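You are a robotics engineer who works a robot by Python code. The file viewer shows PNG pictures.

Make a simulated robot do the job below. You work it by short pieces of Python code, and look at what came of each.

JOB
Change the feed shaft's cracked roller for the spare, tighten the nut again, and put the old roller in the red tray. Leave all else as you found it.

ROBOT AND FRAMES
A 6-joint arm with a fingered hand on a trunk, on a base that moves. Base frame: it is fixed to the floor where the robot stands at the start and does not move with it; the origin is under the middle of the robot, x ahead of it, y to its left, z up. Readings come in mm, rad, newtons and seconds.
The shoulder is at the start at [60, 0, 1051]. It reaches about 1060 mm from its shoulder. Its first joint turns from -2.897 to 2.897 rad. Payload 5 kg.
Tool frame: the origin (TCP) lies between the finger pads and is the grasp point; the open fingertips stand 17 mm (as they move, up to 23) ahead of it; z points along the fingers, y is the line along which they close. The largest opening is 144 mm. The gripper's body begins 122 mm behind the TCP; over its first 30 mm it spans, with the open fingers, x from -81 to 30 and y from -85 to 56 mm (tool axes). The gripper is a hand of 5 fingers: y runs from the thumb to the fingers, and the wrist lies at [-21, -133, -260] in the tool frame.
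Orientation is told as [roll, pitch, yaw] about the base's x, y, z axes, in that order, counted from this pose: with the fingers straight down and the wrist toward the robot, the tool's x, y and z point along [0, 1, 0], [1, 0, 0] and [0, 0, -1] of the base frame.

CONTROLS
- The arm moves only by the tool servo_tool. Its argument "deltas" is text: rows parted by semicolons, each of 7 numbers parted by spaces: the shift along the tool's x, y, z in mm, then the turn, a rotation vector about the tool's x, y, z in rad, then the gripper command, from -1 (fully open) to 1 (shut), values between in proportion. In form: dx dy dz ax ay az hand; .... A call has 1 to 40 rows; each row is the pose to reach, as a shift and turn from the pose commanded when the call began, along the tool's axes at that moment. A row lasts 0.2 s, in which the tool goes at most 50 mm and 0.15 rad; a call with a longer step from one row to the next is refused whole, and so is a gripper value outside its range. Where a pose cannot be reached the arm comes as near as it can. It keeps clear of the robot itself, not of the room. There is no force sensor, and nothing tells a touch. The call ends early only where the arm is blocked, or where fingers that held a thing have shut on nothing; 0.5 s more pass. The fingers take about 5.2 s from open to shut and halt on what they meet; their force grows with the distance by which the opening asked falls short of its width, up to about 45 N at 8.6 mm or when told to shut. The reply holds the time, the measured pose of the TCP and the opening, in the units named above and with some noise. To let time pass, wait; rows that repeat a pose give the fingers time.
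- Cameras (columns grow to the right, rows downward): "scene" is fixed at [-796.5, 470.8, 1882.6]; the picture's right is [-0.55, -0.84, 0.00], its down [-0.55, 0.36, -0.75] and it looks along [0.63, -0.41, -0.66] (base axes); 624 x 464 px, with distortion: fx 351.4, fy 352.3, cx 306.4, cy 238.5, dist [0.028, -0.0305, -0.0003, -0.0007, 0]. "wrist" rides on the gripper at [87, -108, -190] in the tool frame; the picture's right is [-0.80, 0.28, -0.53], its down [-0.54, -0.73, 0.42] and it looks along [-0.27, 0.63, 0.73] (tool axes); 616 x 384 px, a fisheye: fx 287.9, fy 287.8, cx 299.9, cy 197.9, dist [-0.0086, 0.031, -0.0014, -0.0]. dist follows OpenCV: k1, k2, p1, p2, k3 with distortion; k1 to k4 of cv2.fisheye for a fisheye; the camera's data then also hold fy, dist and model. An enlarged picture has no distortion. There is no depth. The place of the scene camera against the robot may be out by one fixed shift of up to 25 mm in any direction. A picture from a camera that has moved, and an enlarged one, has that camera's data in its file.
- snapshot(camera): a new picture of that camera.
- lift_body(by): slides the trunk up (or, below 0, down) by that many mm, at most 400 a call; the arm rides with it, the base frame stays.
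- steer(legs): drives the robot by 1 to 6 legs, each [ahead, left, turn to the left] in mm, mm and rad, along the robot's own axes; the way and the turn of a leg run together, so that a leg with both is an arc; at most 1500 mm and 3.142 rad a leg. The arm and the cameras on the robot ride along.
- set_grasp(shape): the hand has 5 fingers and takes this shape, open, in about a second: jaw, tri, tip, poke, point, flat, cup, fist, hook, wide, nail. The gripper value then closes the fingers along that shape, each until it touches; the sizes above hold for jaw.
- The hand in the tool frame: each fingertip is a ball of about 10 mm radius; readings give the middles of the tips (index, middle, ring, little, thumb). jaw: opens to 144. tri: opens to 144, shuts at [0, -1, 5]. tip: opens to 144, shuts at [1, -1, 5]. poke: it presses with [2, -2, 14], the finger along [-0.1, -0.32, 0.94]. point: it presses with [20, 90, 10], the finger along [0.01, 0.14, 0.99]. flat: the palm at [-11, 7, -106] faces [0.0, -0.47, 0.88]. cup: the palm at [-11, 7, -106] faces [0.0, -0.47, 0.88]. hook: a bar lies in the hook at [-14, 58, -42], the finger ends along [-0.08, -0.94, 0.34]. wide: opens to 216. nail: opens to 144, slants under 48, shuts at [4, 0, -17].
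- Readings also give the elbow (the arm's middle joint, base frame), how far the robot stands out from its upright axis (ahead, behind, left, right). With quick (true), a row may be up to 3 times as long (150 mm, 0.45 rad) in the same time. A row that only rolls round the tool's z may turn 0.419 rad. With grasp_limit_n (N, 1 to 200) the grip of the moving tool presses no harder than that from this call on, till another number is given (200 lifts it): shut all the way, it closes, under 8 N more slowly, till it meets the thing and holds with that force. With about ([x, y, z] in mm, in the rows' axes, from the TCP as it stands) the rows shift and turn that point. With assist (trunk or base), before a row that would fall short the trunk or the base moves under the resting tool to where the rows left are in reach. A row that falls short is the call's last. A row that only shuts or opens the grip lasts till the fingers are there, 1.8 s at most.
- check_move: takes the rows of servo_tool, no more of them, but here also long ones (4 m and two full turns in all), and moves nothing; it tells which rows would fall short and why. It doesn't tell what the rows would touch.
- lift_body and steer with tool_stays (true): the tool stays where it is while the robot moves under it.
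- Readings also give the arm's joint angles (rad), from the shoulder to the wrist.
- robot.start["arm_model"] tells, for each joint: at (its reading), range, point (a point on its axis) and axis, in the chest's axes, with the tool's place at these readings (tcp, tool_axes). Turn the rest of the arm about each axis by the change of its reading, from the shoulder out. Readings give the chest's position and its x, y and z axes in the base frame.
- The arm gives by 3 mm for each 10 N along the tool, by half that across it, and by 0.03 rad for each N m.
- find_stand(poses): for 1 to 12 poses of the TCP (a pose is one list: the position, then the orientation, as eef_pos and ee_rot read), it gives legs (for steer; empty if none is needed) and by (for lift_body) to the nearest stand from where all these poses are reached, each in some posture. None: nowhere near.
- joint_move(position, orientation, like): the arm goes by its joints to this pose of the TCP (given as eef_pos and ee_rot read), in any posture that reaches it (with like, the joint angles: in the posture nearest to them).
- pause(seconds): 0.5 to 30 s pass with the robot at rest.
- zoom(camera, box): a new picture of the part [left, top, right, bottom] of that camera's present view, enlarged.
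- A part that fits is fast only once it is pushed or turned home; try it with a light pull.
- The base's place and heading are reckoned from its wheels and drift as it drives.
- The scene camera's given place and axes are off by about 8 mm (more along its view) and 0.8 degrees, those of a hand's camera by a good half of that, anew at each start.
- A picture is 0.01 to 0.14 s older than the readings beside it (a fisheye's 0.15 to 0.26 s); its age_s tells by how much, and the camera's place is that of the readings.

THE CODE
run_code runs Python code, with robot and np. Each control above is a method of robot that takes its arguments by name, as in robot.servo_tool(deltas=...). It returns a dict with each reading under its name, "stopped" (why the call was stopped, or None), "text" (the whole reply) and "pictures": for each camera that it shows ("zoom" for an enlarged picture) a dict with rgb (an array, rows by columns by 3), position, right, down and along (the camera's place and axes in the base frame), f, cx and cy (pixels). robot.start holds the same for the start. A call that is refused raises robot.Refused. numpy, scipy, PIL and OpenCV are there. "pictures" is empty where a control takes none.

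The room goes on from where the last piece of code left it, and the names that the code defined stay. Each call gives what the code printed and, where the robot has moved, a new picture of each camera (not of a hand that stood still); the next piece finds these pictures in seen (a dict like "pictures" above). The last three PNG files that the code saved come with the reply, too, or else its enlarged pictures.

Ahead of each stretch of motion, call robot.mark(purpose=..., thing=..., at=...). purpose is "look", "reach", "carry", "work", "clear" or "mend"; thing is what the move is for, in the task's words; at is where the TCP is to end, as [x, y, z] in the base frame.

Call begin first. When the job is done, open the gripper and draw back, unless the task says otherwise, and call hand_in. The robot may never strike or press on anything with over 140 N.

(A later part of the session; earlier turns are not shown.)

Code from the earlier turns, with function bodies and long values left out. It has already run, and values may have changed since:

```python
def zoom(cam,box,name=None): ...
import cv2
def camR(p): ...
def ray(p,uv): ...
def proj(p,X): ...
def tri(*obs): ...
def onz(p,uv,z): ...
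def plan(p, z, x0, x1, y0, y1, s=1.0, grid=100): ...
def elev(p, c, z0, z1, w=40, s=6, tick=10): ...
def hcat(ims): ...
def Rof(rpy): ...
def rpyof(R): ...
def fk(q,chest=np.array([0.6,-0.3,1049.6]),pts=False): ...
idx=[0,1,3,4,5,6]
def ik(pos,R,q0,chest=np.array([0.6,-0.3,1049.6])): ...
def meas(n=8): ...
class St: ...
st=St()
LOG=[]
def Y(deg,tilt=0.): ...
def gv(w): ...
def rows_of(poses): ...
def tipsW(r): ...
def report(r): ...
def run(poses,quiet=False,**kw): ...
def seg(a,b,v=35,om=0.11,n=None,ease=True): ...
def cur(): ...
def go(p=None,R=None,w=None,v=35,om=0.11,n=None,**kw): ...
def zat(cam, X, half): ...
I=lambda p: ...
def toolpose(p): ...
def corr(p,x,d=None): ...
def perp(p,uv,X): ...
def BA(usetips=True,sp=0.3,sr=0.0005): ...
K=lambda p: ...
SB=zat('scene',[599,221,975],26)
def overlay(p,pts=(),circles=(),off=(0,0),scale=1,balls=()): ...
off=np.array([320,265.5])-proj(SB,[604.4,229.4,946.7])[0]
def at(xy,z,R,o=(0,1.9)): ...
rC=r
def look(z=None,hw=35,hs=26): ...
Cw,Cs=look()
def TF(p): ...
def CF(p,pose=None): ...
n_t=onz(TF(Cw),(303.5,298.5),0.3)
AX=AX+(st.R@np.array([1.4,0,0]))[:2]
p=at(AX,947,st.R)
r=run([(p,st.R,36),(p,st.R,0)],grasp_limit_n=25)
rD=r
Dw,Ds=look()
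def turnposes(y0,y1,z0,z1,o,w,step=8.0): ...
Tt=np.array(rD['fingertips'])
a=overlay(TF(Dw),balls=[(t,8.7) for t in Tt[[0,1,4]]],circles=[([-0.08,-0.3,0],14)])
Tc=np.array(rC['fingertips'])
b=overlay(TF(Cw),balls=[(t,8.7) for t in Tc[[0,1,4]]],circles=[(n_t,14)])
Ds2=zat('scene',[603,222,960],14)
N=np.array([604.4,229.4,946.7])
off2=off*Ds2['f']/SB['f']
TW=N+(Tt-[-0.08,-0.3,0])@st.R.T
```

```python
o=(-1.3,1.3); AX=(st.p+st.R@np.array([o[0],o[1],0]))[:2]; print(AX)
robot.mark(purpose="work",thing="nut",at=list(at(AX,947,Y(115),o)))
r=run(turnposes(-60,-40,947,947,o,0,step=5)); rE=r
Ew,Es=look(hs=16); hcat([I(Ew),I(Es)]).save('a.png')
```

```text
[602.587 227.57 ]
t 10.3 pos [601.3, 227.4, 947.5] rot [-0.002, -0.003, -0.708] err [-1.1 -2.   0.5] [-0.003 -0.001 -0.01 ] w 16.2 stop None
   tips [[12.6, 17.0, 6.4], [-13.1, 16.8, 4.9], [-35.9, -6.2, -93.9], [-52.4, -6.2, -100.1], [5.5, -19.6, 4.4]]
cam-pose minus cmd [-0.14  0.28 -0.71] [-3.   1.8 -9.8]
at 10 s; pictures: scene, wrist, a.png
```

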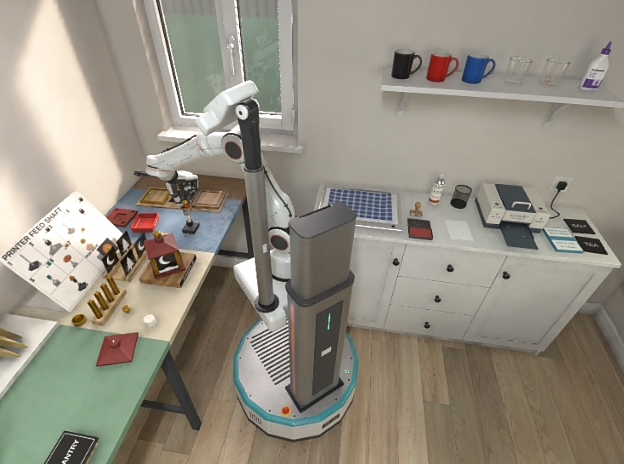

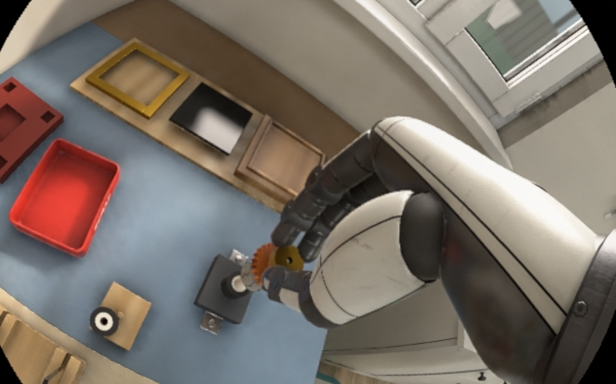

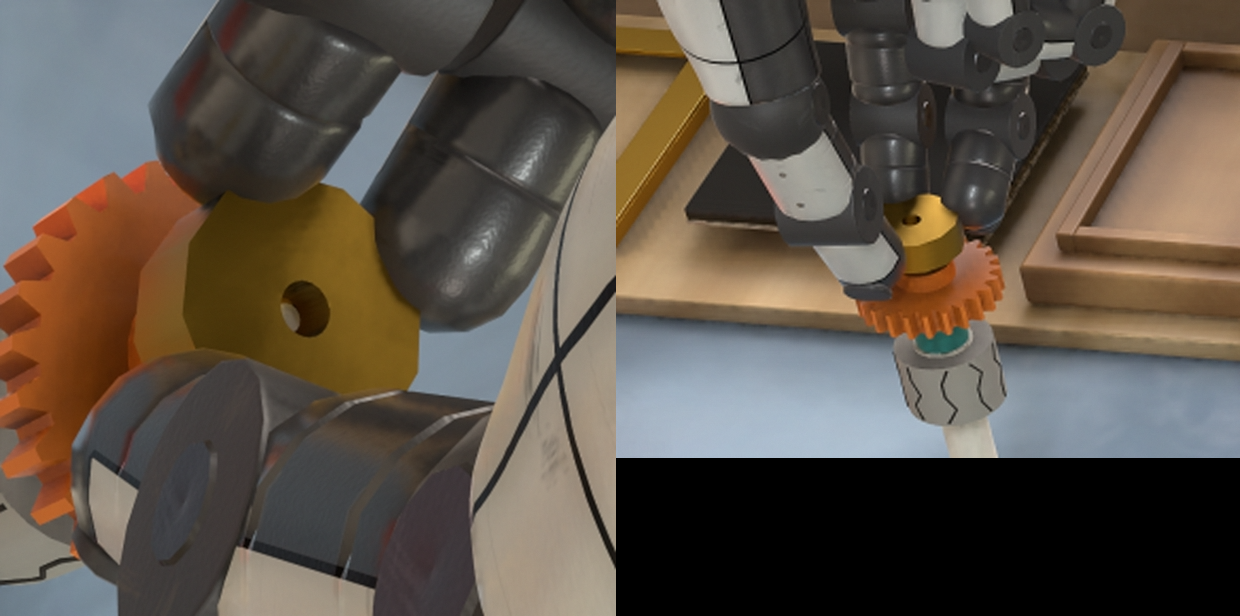

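```python
def top(p,c,z,h=26,s=11):
    return plan(p,z,c[0]-h,c[0]+h,c[1]-h,c[1]+h,s,grid=0)
def ang(p,cuv,vs,z):
    c=onz(p,cuv,z); V=np.array([onz(p,v,z) for v in vs])-c
    return c,np.linalg.norm(V,axis=1),np.degrees(np.arctan2(V[:,1],V[:,0]))%30
print(ang(CF(Ew),(305.5,308.5),[(190,240),(184,308),(421,313),(416,375),(323,183)],944))
poseD=(LOG[-2][0],LOG[-2][1]); poseC=(LOG[-3][0],LOG[-3][1])
print(ang(CF(Dw,poseD),(304.5,303),[(181,274),(191,340),(422,328),(317,175)],944))
hcat([top(CF(Cw,poseC),AX,944),top(CF(Ew),AX,944)]).save('a.png')
```

```text
(array([602.859, 228.433, 944.   ]), array([14.206, 13.913, 14.044, 14.078, 13.844]), array([20.147, 18.871, 17.142, 19.762,  1.895]))
(array([602.535, 227.522, 944.   ]), array([14.153, 14.006, 14.207, 13.961]), array([17.303, 14.113, 18.41 , 14.336]))
at 10 s; pictures: a.png
```

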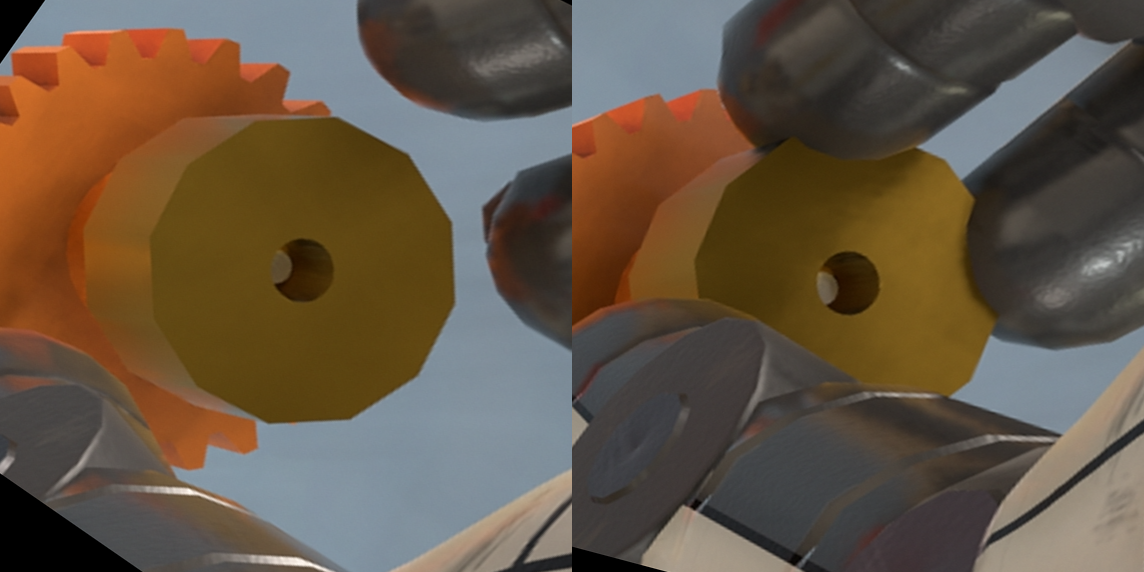

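```python
r=run(turnposes(-40,0,947,947,o,0,step=6)); rF=r
Fw,Fs=look(hs=16); hcat([I(Fw),I(Fs)]).save('a.png'); top(CF(Fw),AX,944).save('b.png')
```

```text
t 12.2 pos [601.0, 233.4, 946.6] rot [-0.001, -0.006, -0.001] err [-0.3  4.5 -0.4] [-0.001 -0.006 -0.001] w 15.6 stop None
   tips [[13.1, 12.2, 5.5], [-11.0, 19.9, 6.3], [-35.9, -6.5, -92.8], [-52.4, -6.2, -100.1], [-1.3, -18.1, 3.0]]
cam-pose minus cmd [-0.79  5.   -0.5 ] [-1.6 -4.8 -2. ]
at 12 s; pictures: scene, wrist, a.png, b.png
```

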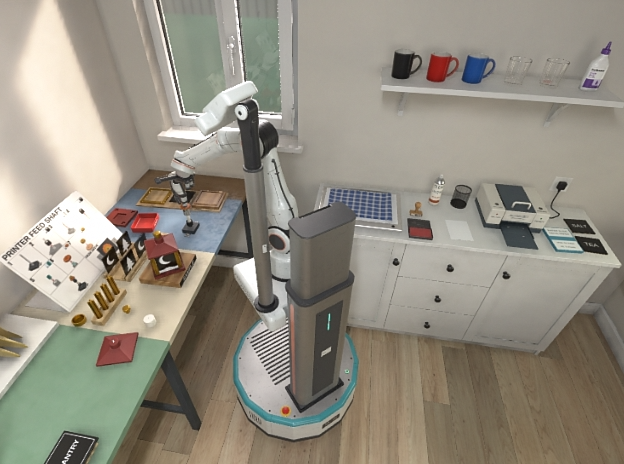

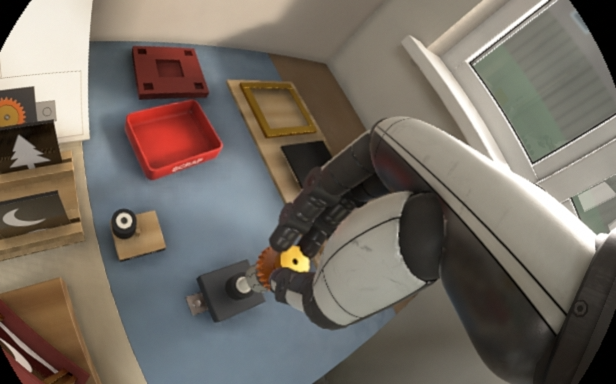

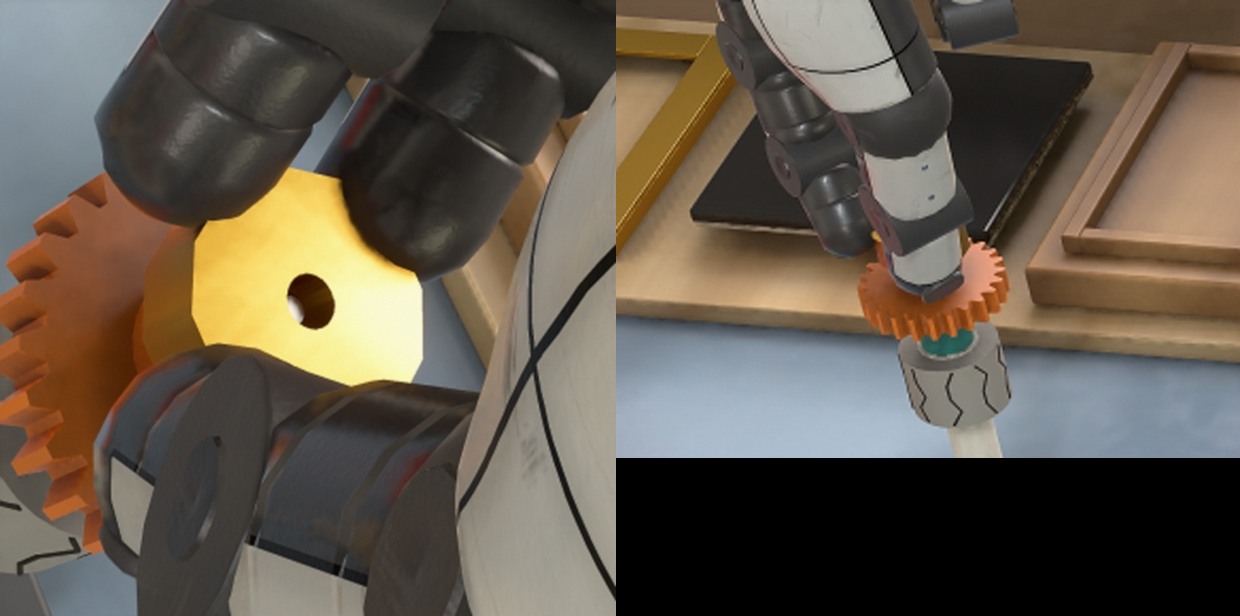

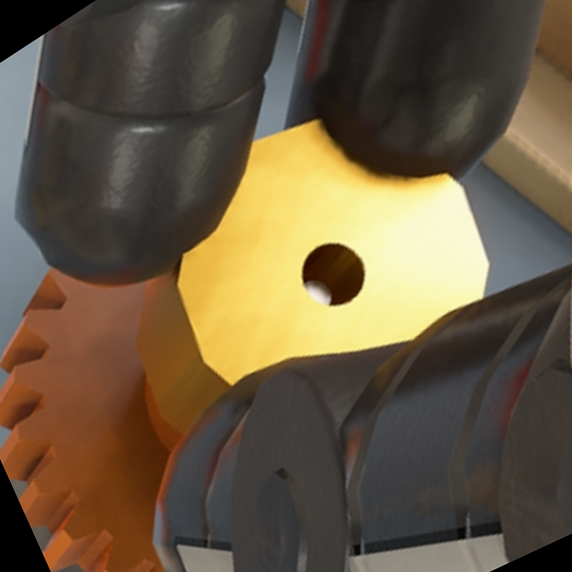

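```python
for p_,R_,r_ in LOG:
    CA=np.array(r_['chest axes']).T; cp=np.array(r_['chest position'])
    qr=np.array(r_['joint angles'])
    q,e,sv=ik(CA.T@(p_-cp),CA.T@R_,qr,np.zeros(3))
    f_=fk(qr,np.zeros(3))
    print(round(np.degrees(rpyof(R_)[2])),'q-qideal',((qr-q)[idx]*1000).round(0),'fk-cmd',(CA@f_[0]+cp-p_).round(1),'read-cmd',(np.array(r_['eef_pos'])-p_).round(1),cp)
print(r['text'])
```

```text
-20 q-qideal [ -7.  12. -14.  -6.  12.   0.] fk-cmd [1.9 3.  0.3] read-cmd [1.4 3.1 0.8] [   1.8    1.1 1050.7]
-60 q-qideal [ 0.  2. -6. -0.  3. -6.] fk-cmd [0.8 0.8 1. ] read-cmd [-0.1  0.6 -0.8] [   1.9    1.5 1050.8]
-60 q-qideal [-2.  1. -4. -0.  5. -5.] fk-cmd [-0.5  1.2  0.6] read-cmd [-0.3  0.2  0.3] [   2.     1.5 1050.8]
-60 q-qideal [ 0.  3. -4. -3.  3. -4.] fk-cmd [ 0.7 -0.3 -0. ] read-cmd [-0.7 -0.8 -1.6] [   2.2    1.4 1050.7]
-40 q-qideal [ 0.  6. -7. -6. 12.  2.] fk-cmd [ 1.3 -1.2  0.2] read-cmd [-1.1 -2.   0.5] [   1.9    0.9 1050.7]
0 q-qideal [-10.  -2.   4. -24.   5.  26.] fk-cmd [-1.9  2.2 -0.3] read-cmd [-0.3  4.5 -0.4] [   0.2    1.6 1050.6]
time_s: 12.2
eef_pos: [601.0, 233.4, 946.6]
ee_rot: [-0.001, -0.006, -0.001]
width: 15.6
shape: tri
fingertips: [[13.1, 12.2, 5.5], [-11.0, 19.9, 6.3], [-35.9, -6.5, -92.8], [-52.4, -6.2, -100.1], [-1.3, -18.1, 3.0]]
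joint angles: [-0.476, 0.143, 0.0, 1.997, -0.78, 0.571, 0.82]
elbow: [138.9, 41.5, 1395.9]
joints allow a turn about the tool's z of: [3.491, -0.175]
trunk travel left (down, up): [-460.0, 130.0]
robot x, y, heading: [-0.3, 1.3, 0.003]
stands out: [677.0, 319.0, 338.0, 319.0]
chest position: [0.2, 1.6, 1050.6]
chest axes: [[1.0, 0.0005, -0.001], [-0.0005, 1.0, -0.0019], [0.001, 0.0019, 1.0]]
at 12 s; pictures: none, as the robot has not moved
```

```python
Fw2,Fs2=look(hs=16)
print(onz(TF(Fw),(311,301),3))
hcat([top(CF(Fw),AX,944),top(CF(Fw2),AX,944)]).save('a.png')
I(zoom('scene',[150,110,310,240])).save('b.png')
print(robot.check_move(deltas=rows_of(turnposes(0,115,947,947.5,o,0,step=5)))['text'])
```

```text
cam-pose minus cmd [-0.79  5.   -0.5 ] [-1.6 -4.8 -2. ]
[-5.618  2.405  3.   ]
every row is in reach
fingertips at the last pose, as now bent (base frame): [[585.0, 232.0, 943.0], [604.0, 250.0, 942.0], [637.0, 236.0, 1041.0], [653.0, 242.0, 1048.0], [610.0, 210.0, 945.0]]
at 12 s; pictures: scene, wrist, a.png, b.png
```

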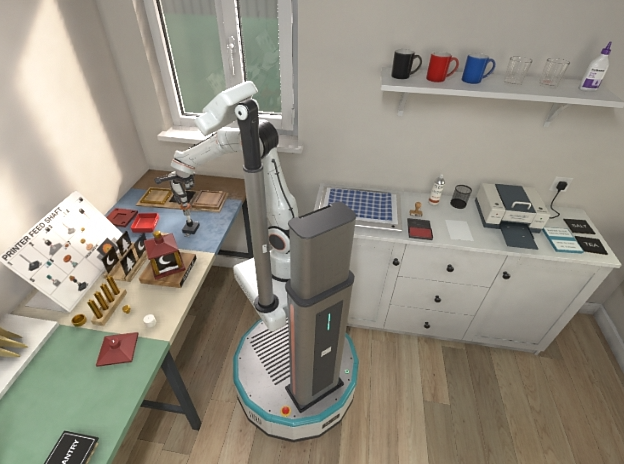

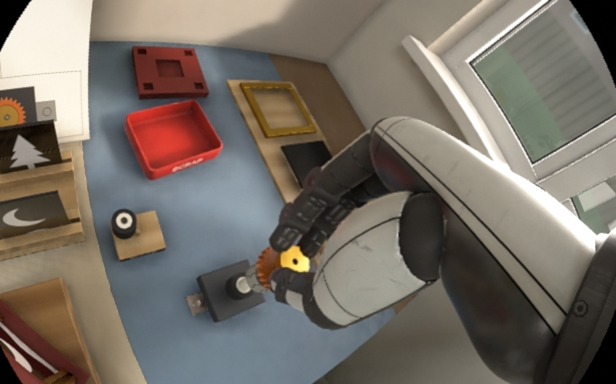

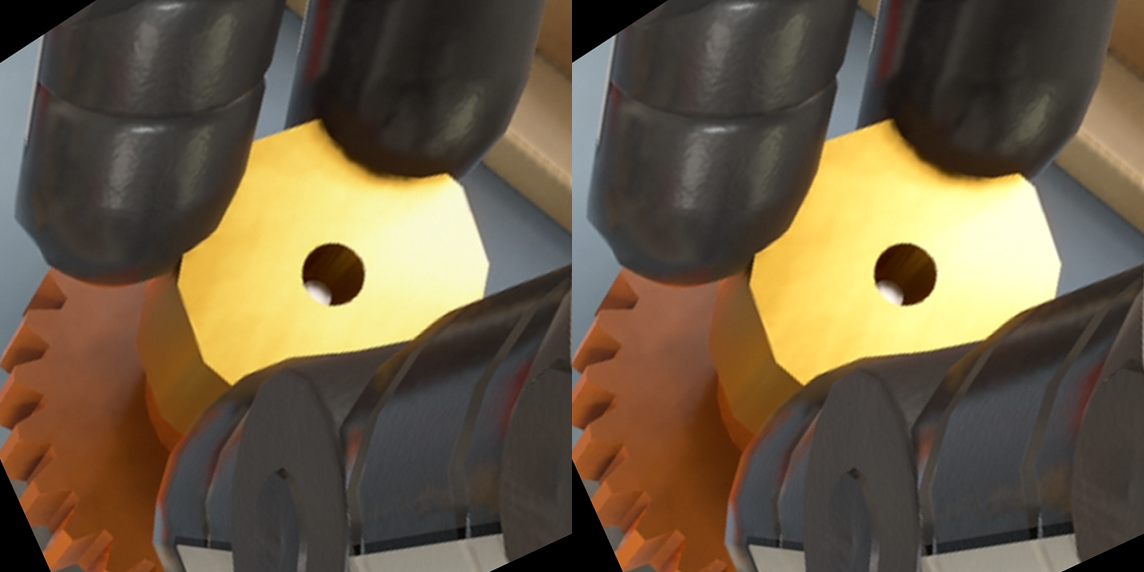

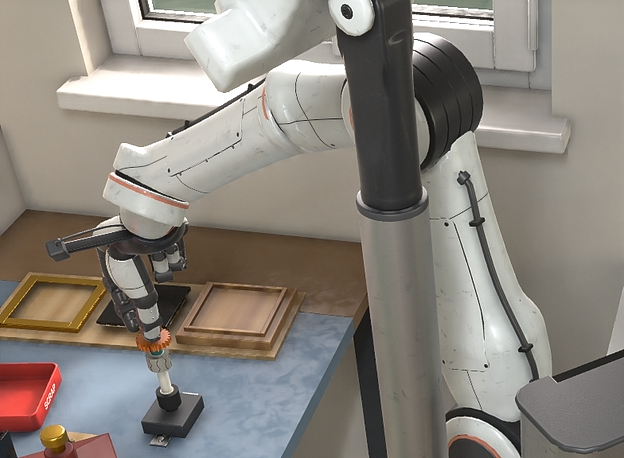

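```python
r=run(turnposes(0,55,947,947.2,o,0,step=4),grasp_limit_n=10); rG=r
print(r['chest position'],r['chest axes'])
Gw,Gs=look(hs=16); hcat([I(Gw),I(Gs)]).save('a.png'); top(CF(Gw),AX,944).save('b.png')
```

```text
t 15.4 pos [597.8, 227.6, 946.8] rot [0.005, 0.003, 0.96] err [-3.   0.3 -0.4] [0.    0.006 0.   ] w 18.5 stop None
   tips [[12.9, 13.5, 5.2], [-11.6, 20.2, 5.9], [-35.9, -6.5, -92.8], [-52.4, -6.2, -100.1], [-0.9, -20.1, 2.9]]
[1.2, 1.0, 1050.8] [[1.0, 0.0, -0.0008], [0.0, 1.0, -0.0011], [0.0008, 0.0011, 1.0]]
cam-pose minus cmd [-3.45  2.08 -1.86] [-0.6  6.5 -0.5]
at 15 s; pictures: scene, wrist, a.png, b.png
```

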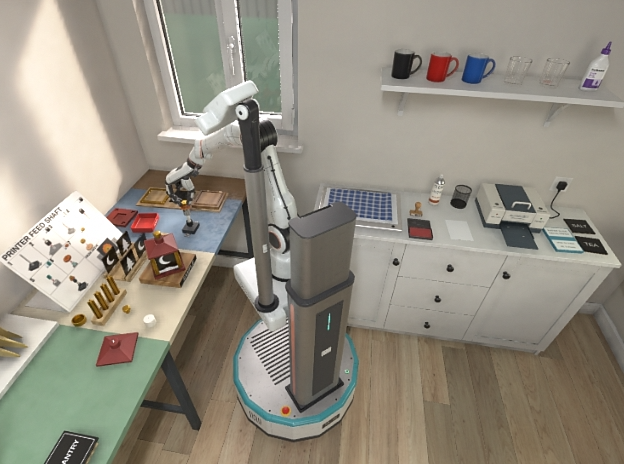

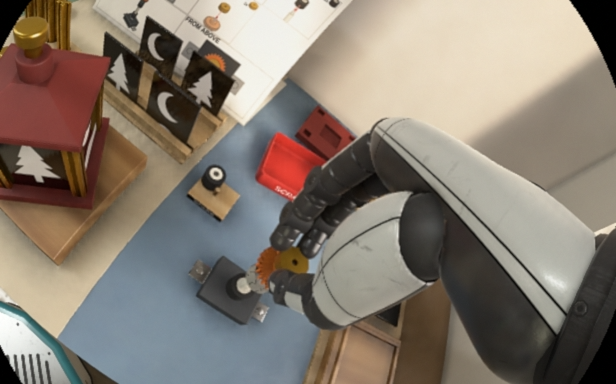

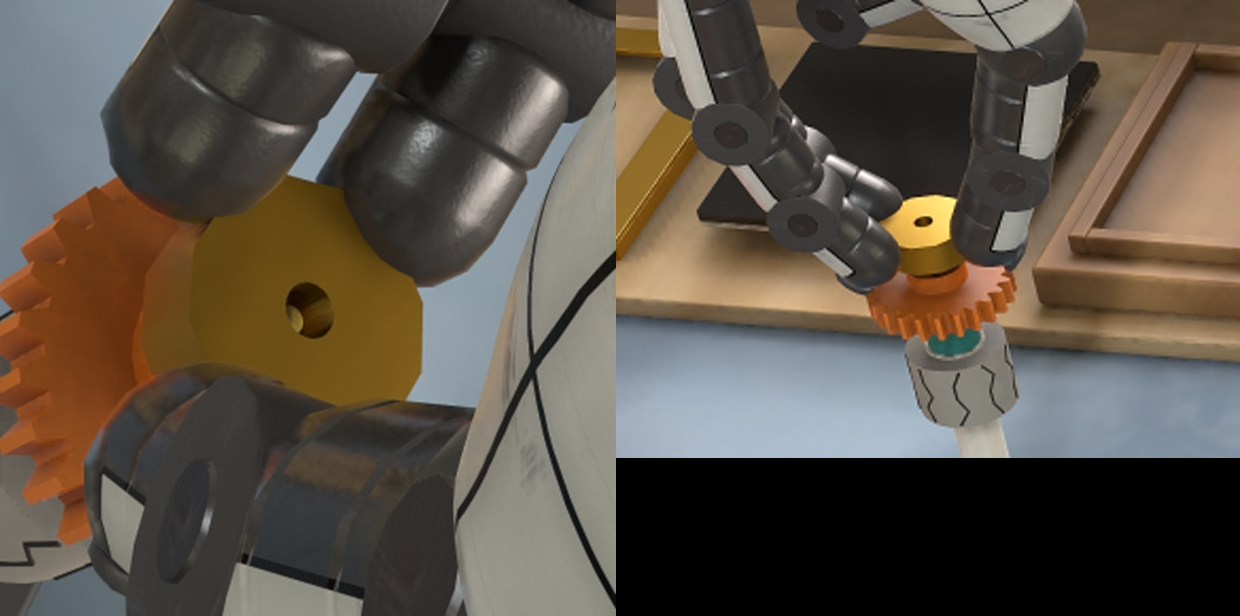

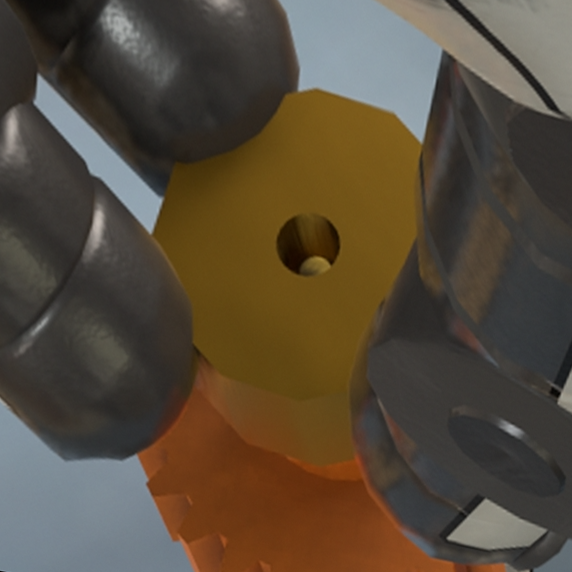

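```python
ZN=944.0
N=np.array([AX[0],AX[1],ZN])
o_,d_=ray(SB,(320,265.5)); v=N-o_; shiftS=v-d_*(v@d_)
def KS(p):
    q=dict(p); q['position']=p['position']+shiftS; return q
def onaxis(p,uv,c=None):
    c=AX if c is None else np.array(c[:2])
    o_,d_=ray(p,uv); h=d_[:2]/np.linalg.norm(d_[:2]); t=((c-o_[:2])@h)/np.linalg.norm(d_[:2]); return o_+t*d_
print(onaxis(KS(Es),(912-616,219)),onaxis(KS(Gs),(923-616,221)))
o2=np.array([-4.5,1.8]); poses=[]
n=10
for k in range(1,n+1):
    oo=np.array(o)+(o2-o)*min(1,k/3); y=55+60*k/n
    poses.append((at(AX,947.2+0.2*k/n,Y(y),oo),Y(y),0))
r=run(poses); rH=r
Hw,Hs=look(hs=16); hcat([I(Hw),I(Hs)]).save('a.png'); 
hcat([top(CF(Hw),AX,944),elev(KS(Cs),AX,900,960,w=25,s=9),elev(KS(Hs),AX,900,960,w=25,s=9)]).save('b.png')
```

```text
[602.548 227.352 944.146] [602.603 227.661 944.196]
t 17.8 pos [598.5, 224.8, 947.3] rot [0.001, 0.003, 2.008] err [-0.8  0.8 -0.1] [-0.003 -0.     0.001] w 17.0 stop None
   tips [[12.5, 13.3, 5.9], [-13.0, 19.4, 6.0], [-35.9, -6.5, -92.8], [-52.4, -6.2, -100.1], [0.6, -19.2, 4.5]]
cam-pose minus cmd [-0.3   0.73  0.16] [-3.2  1.1  2.3]
at 18 s; pictures: scene, wrist, a.png, b.png
```

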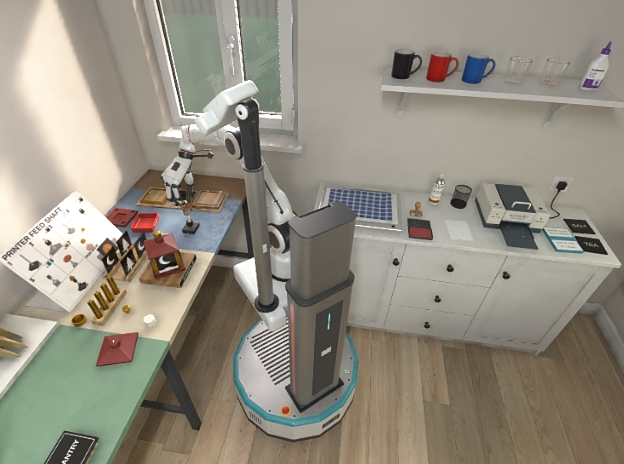

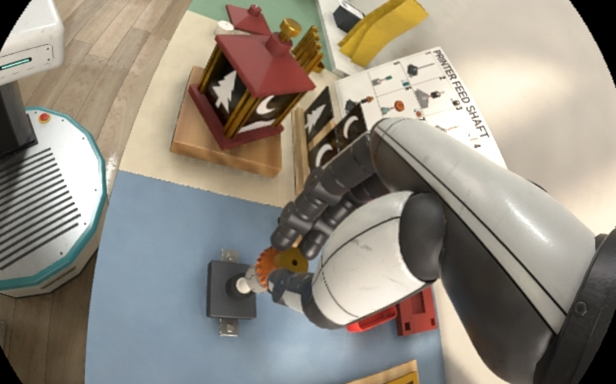

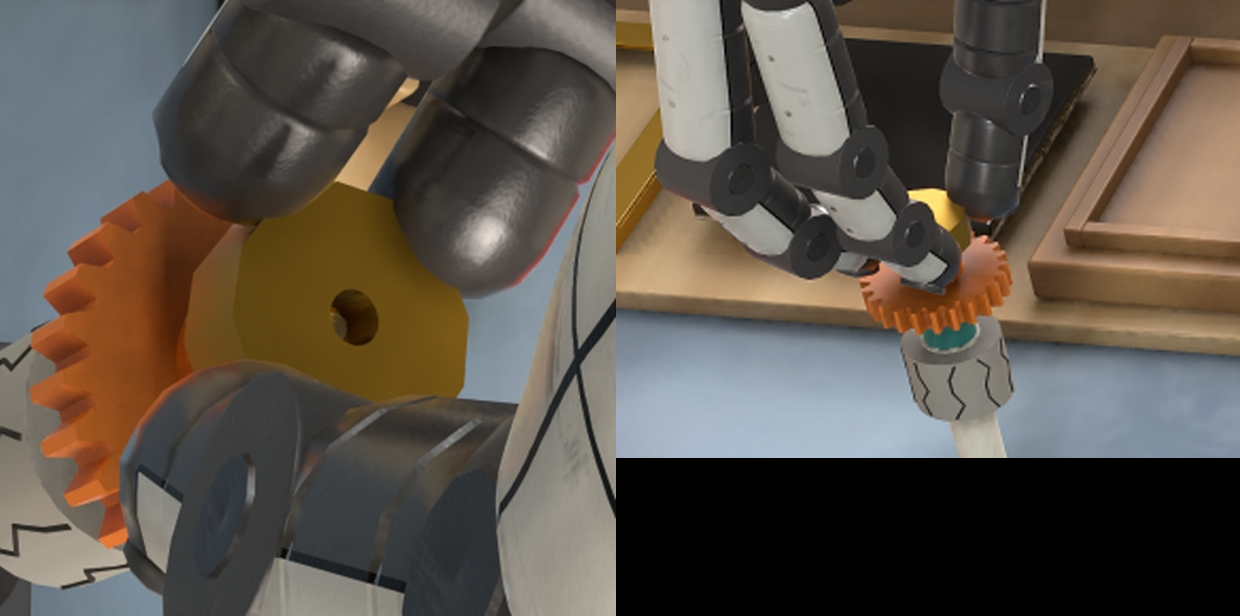

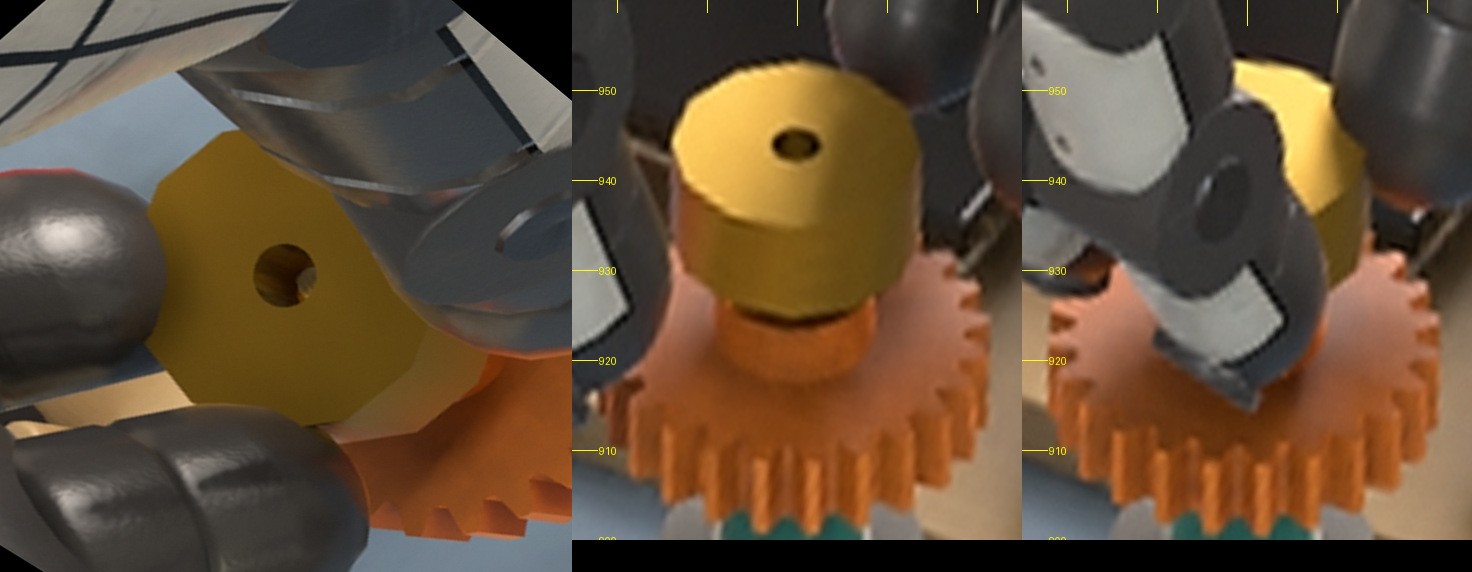

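```python
import time
def yaw(): return float(np.degrees(rpyof(st.R)[2]))
def cur_o(): return (st.R.T@(np.array([AX[0],AX[1],st.p[2]])-st.p))[:2]
def yaws(y0,y1,fast=8.3,slow=5.0):
    # smaller steps where the wrist joints have to move fast (near yaw 22)
    g=np.linspace(y0,y1,400); dens=1/(fast-(fast-slow)*np.exp(-((g-22)/28)**2)); c=np.r_[0,np.cumsum(dens[1:]*abs(np.diff(g)))]
    n=int(np.ceil(c[-1])); return np.interp(np.linspace(0,c[-1],n+1),c,g)[1:]
def sweep(y1,z1,o1,w,fast=8.3,slow=5.0,no=4):
    y0=yaw(); o0=cur_o(); z0=st.p[2]; ys=yaws(y0,y1,fast,slow); out=[]
    for k,y in enumerate(ys):
        oo=o0+(np.array(o1)-o0)*min(1,(k+1)/min(no,len(ys))); out.append((at(AX,z0+(z1-z0)*(y-y0)/(y1-y0),Y(y),oo),Y(y),w))
    return out
def grip(w,**kw): return run([(st.p,st.R,w)],**kw)
og=np.array([-1.0,1.5])
robot.mark(purpose="reach",thing="nut",at=list(at(AX,945.8,Y(-75),og)))
grip(40)
r=run(sweep(-75,945.8,og,40,slow=7))
Iw,Is=look(hs=16); ta=top(CF(Iw),AX,944.4); poseI=(st.p,st.R)
robot.mark(purpose="work",thing="nut",at=list(at(AX,947,Y(105),og)))
r=grip(0,grasp_limit_n=10)
Jw,Js=look(hs=16); hcat([ta,top(CF(Jw),AX,944.4)]).save('a.png')
hcat([elev(KS(Cs),AX,900,960,w=25,s=9),elev(KS(Is),AX,900,960,w=25,s=9)]).save('b.png')
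```

```text
t 19.3 pos [599.0, 224.8, 947.2] rot [0.003, 0.004, 2.007] err [-0.3  0.8 -0.2] [-0.005  0.001 -0.   ] w 42.5 stop None
   tips [[11.0, 29.6, 5.0], [-12.0, 30.0, 5.8], [-36.1, -10.2, -79.6], [-51.5, -10.5, -89.6], [-0.2, -32.3, 4.9]]
t 24.6 pos [603.6, 228.6, 946.1] rot [-0.003, -0.002, -1.309] err [ 0.4 -0.7  0.3] [-0.003  0.002 -0.   ] w 42.5 stop None
   tips [[12.8, 29.9, 4.7], [-12.0, 30.0, 5.8], [-35.4, -10.1, -78.5], [-51.8, -12.1, -88.2], [-0.2, -32.3, 4.9]]
cam-pose minus cmd [-0.13  0.4  -1.5 ] [-0.7  1.3 -1.9]
t 26.3 pos [603.9, 228.8, 946.5] rot [-0.006, -0.001, -1.308] err [ 0.7 -0.5  0.7] [-0.003  0.006  0.001] w 17.3 stop None
   tips [[12.8, 16.7, 5.6], [-12.3, 18.2, 5.6], [-35.1, -10.4, -85.1], [-50.7, -9.7, -93.7], [0.3, -21.0, 4.1]]
cam-pose minus cmd [ 0.11 -0.53 -0.25] [-3.2  3.6  2.5]
at 26 s; pictures: scene, wrist, a.png, b.png
```

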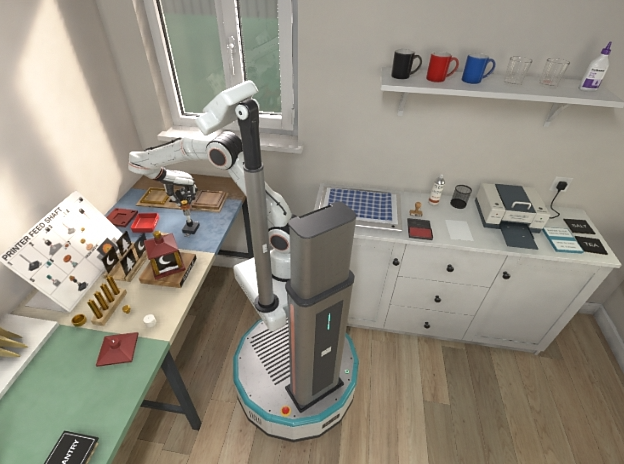

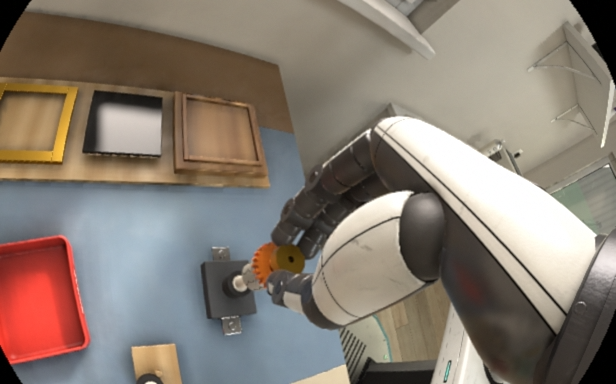

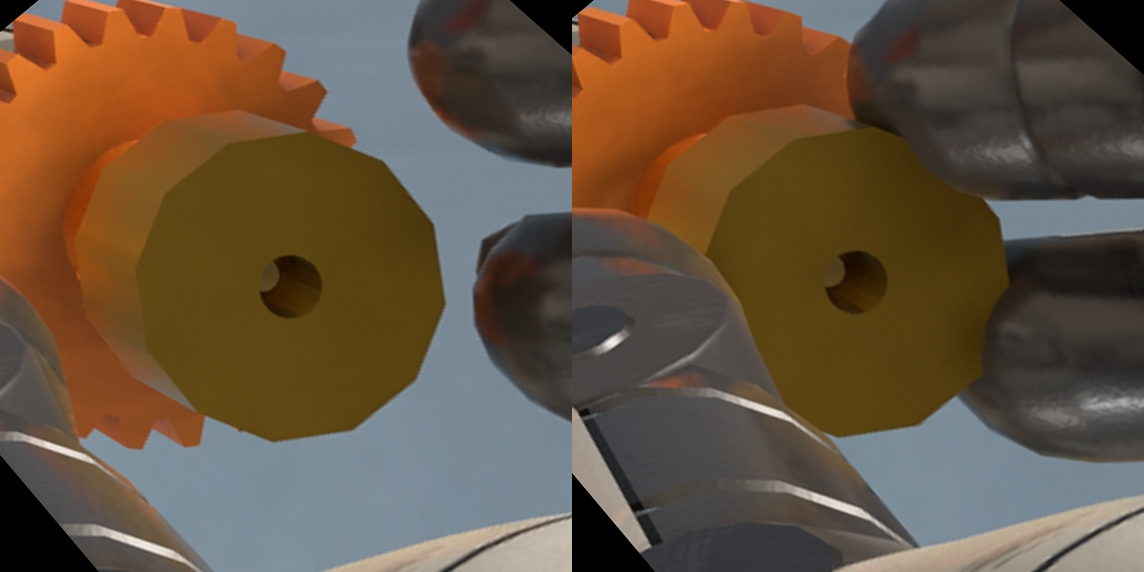

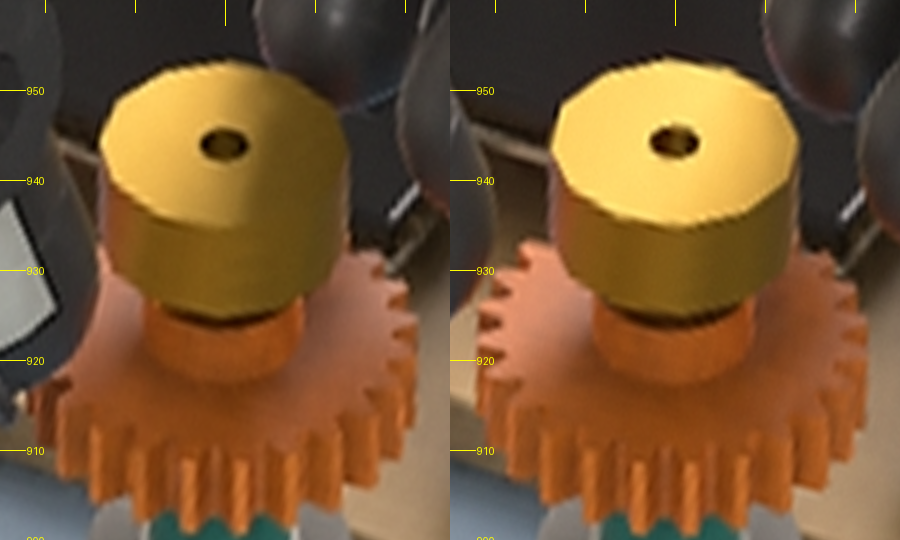

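```python
og=np.array([-1.5,1.5])
poses=sweep(105,946.2,og,0)
for k in range(3): 
    p,R,w=poses[-3+k]; poses[-3+k]=(p+[0,0,0.7*(k+1)],R,w)
r=run(poses)
Kw,Ks=look(hs=16)
hcat([top(CF(Kw),AX,944.6),elev(KS(Hs),AX,900,960,w=25,s=9),elev(KS(Ks),AX,900,960,w=25,s=9)]).save('b.png')
```

```text
t 31.9 pos [602.4, 226.5, 947.2] rot [-0.003, 0.006, 1.832] err [ 0.9  0.8 -1.1] [-0.005 -0.004 -0.001] w 15.8 stop None
   tips [[12.8, 16.3, 7.4], [-12.3, 18.2, 5.6], [-35.8, -6.4, -92.5], [-53.1, -8.6, -100.2], [0.3, -21.0, 4.1]]
cam-pose minus cmd [ 1.68  0.45 -1.89] [-4.1 -3.5 -0.6]
at 32 s; pictures: scene, wrist, b.png
```

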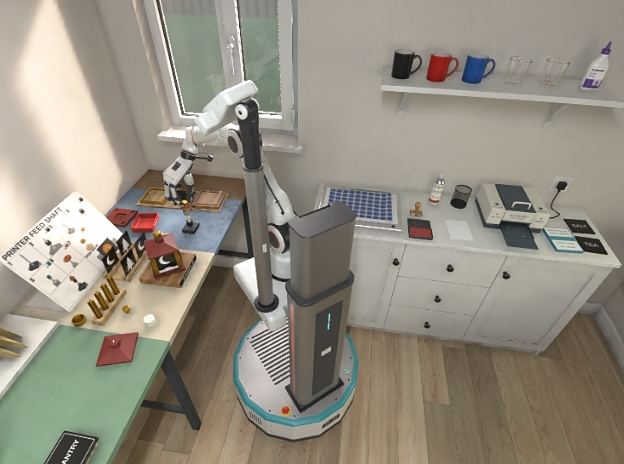

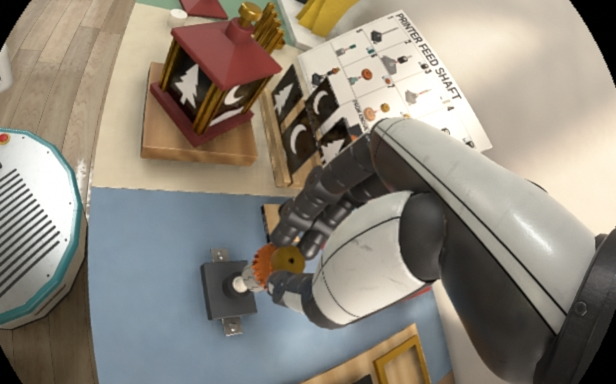

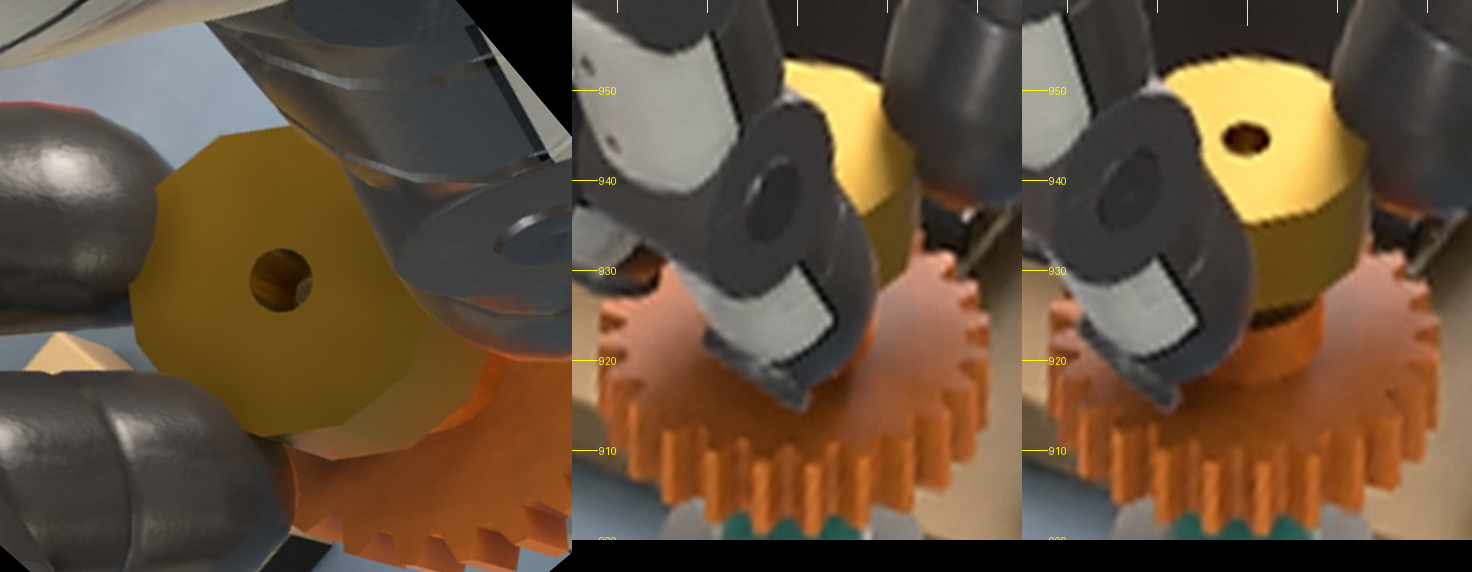

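```python
def nut_hole(zg):
    s_=zat('scene',[603,220,958],16); a=np.array(elev(KS(s_),AX,zg-5,zg+6,w=5,s=20,tick=1000)).astype(float)
    g=cv2.GaussianBlur(a[:,:,0],(0,0),3); g[:26]=g.max()
    t=np.zeros((90,130),np.float32)+1; cv2.ellipse(t,(65,45),(54,35),0,0,360,0,-1)
    m=cv2.matchTemplate(g.astype(np.float32),cv2.GaussianBlur(t,(0,0),5),cv2.TM_CCOEFF_NORMED); _,mx,_,loc=cv2.minMaxLoc(m)
    return round((loc[0]+65)/20-5,2),round(zg+6-(loc[1]+45)/20,2),round(mx,2),s_
u,zn,q_,s_=nut_hole(944.6); print(u,zn,q_); hist=[zn]
def unscrew(zn):
    robot.mark(purpose="reach",thing="nut",at=list(at(AX,zn+1.6,Y(-75),og)))
    grip(38,quiet=True)
    run(sweep(-75,zn+1.6,og,38,slow=7),quiet=True)
    robot.mark(purpose="work",thing="nut",at=list(at(AX,zn+4.1,Y(105),og)))
    grip(0,grasp_limit_n=10,quiet=True)
    poses=sweep(105,zn+2.0,og,0)
    for k in range(3): 
        p,R,w=poses[-3+k]; poses[-3+k]=(p+[0,0,0.7*(k+1)],R,w)
    return run(poses)
for i in range(2):
    r=unscrew(zn); u,z2,q_,s_=nut_hole(zn+0.5); print(u,z2,q_); hist.append(z2); dz=z2-zn; zn=z2
    if dz>0.8 or dz<0.15 or q_<0.6: break
Kw,Ks=look(hs=16)
hcat([top(CF(Kw),AX,zn),elev(KS(Ks),AX,900,960,w=25,s=9)]).save('b.png')
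```

```text
-0.1 944.6 0.99
t 46.3 pos [602.5, 225.6, 948.4] rot [0.002, -0.002, 1.838] err [ 1.  -0.1 -0.3] [0.001 0.002 0.005] w 16.5 stop None
   tips [[12.6, 17.8, 4.8], [-12.0, 21.4, 5.1], [-34.5, -7.2, -93.0], [-51.5, -8.1, -99.7], [1.3, -20.0, 5.3]]
-0.15 945.0 0.99
t 60.3 pos [601.7, 224.8, 947.6] rot [-0.004, 0.002, 1.831] err [ 0.2 -0.9 -1.5] [-0.001 -0.004 -0.002] w 19.4 stop None
   tips [[12.3, 18.4, 4.4], [-13.7, 21.4, 4.5], [-35.2, -6.1, -93.1], [-51.5, -7.9, -99.7], [-0.6, -19.8, 4.2]]
-0.1 945.4 0.99
cam-pose minus cmd [-0.96 -0.72 -2.45] [ 1.2 -1.3 -3.6]
at 60 s; pictures: scene, wrist, b.png
```

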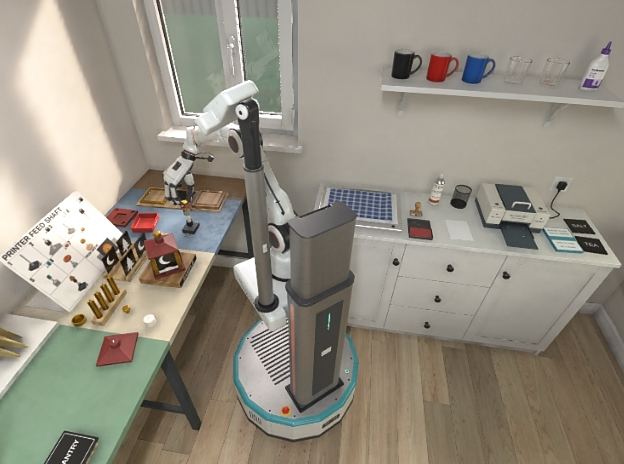

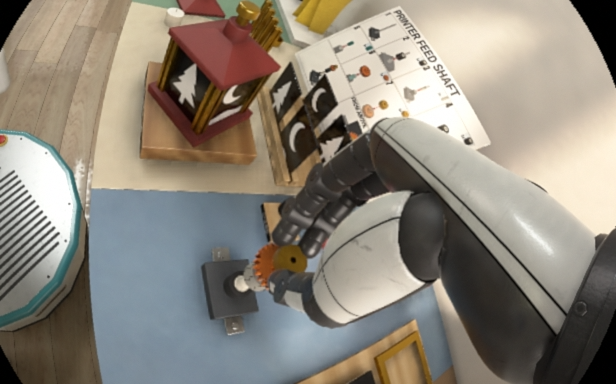

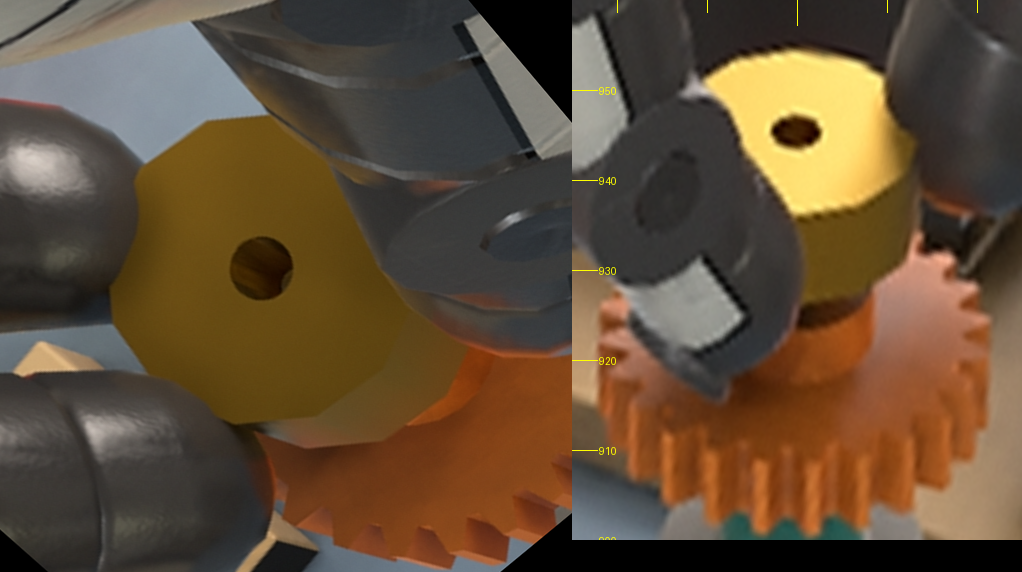

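```python
t0=time.time()
for i in range(4):
    r=unscrew(zn); u,z2,q_,s_=nut_hole(zn+0.5); print(u,z2,q_,time.time()-t0); hist.append(z2); dz=z2-zn; zn=z2
    if dz>0.7 or dz<0.25 or q_<0.6 or abs(u+0.1)>0.25: break
Kw,Ks=look(hs=16)
hcat([top(CF(Kw),AX,zn),elev(KS(Ks),AX,900,960,w=25,s=9)]).save('b.png')
```

```text
t 74.4 pos [601.8, 227.2, 948.5] rot [0.001, -0.002, 1.831] err [ 0.3  1.5 -1. ] [ 0.002  0.001 -0.002] w 18.4 stop None
   tips [[13.5, 17.1, 6.8], [-13.1, 19.3, 6.6], [-35.6, -6.5, -92.9], [-51.6, -7.4, -100.4], [0.0, -20.6, 3.7]]
-0.1 945.8 0.99 7.823233604431152
t 88.5 pos [602.2, 225.6, 948.4] rot [-0.005, 0.005, 1.833] err [ 0.7 -0.1 -1.5] [-0.004 -0.006  0.   ] w 17.4 stop None
   tips [[12.4, 17.8, 6.0], [-12.0, 19.3, 4.7], [-35.0, -7.2, -92.4], [-52.2, -7.9, -99.9], [0.7, -21.3, 3.9]]
-0.1 946.15 0.99 14.45871353149414
t 102.6 pos [601.5, 225.1, 949.8] rot [-0.009, -0.002, 1.833] err [-0.  -0.6 -0.5] [ 0.004 -0.008  0.   ] w 20.1 stop None
   tips [[13.2, 17.9, 5.3], [-11.9, 19.8, 4.9], [-36.0, -6.6, -93.2], [-52.6, -7.9, -100.2], [0.0, -20.4, 3.7]]
-0.1 946.55 0.99 20.709089040756226
t 116.6 pos [601.9, 224.4, 948.9] rot [-0.008, -0.001, 1.838] err [ 0.4 -1.3 -1.8] [ 0.003 -0.007  0.005] w 18.4 stop None
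   tips [[12.5, 18.6, 5.8], [-13.1, 19.8, 4.6], [-35.2, -6.1, -92.7], [-52.3, -8.2, -99.6], [0.8, -21.2, 4.5]]
-0.1 946.95 0.99 26.546592235565186
cam-pose minus cmd [ 0.17  0.02 -2.59] [ 1.7 -5.6  4.2]
at 117 s; pictures: scene, wrist, b.png
```

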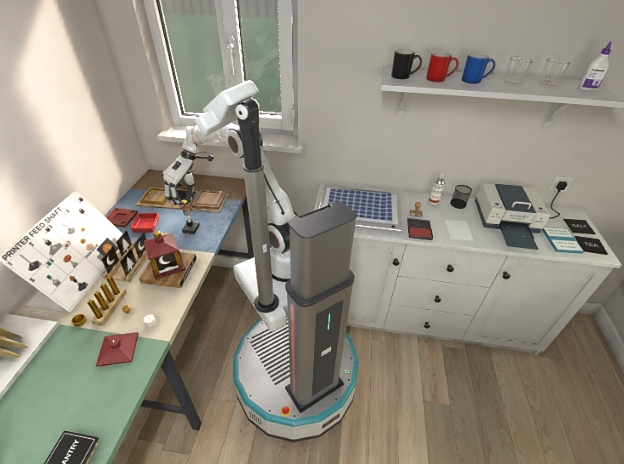

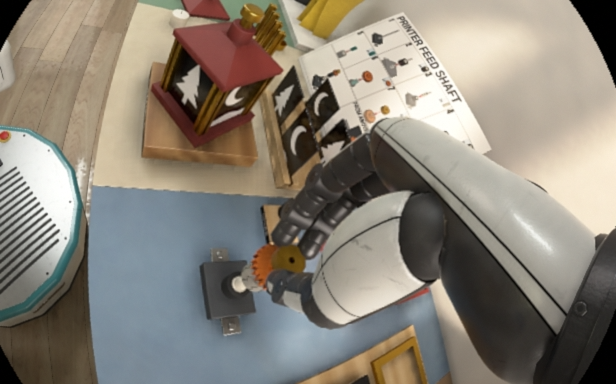

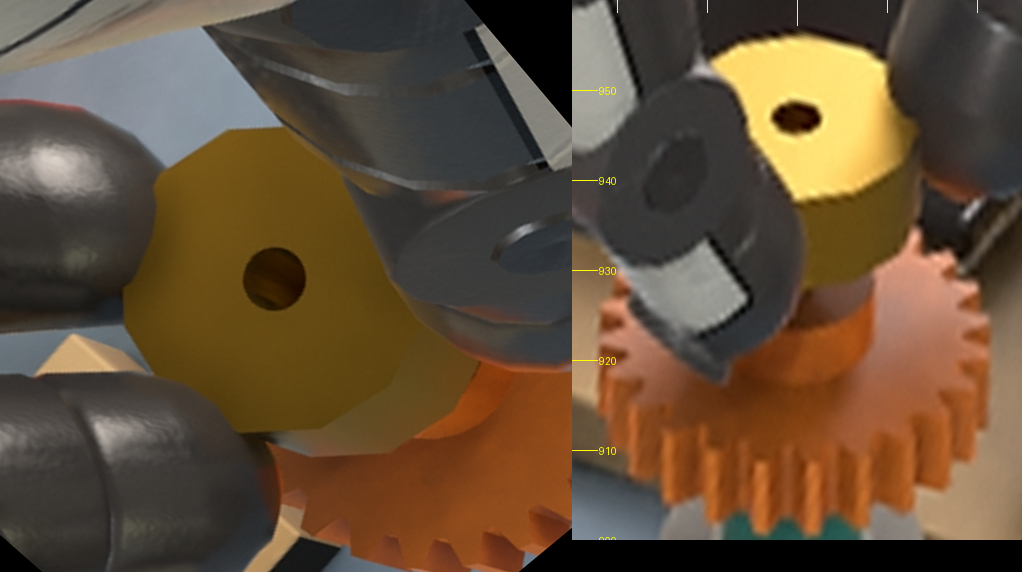

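```python
for i in range(5):
    r=unscrew(zn); u,z2,q_,s_=nut_hole(zn+0.5); print(u,z2,q_); hist.append(z2); dz=z2-zn; zn=z2
    if dz>0.7 or dz<0.25 or q_<0.6 or abs(u+0.1)>0.25: break
Kw,Ks=look(hs=16)
hcat([top(CF(Kw),AX,zn),elev(KS(Ks),AX,905,965,w=25,s=9)]).save('b.png')
```

```text
t 130.8 pos [601.6, 224.8, 953.3] rot [0.001, -0.004, 1.832] err [ 0.1 -0.9  2.2] [ 0.004  0.002 -0.001] w 18.8 stop None
   tips [[12.0, 18.1, 6.2], [-13.7, 21.2, 6.6], [-35.2, -6.4, -93.3], [-52.7, -8.6, -100.4], [0.7, -20.8, 3.8]]
-0.25 950.9 0.9
cam-pose minus cmd [-0.    0.56 -0.63] [-0.8  1.9 -0.9]
at 131 s; pictures: scene, wrist, b.png
```

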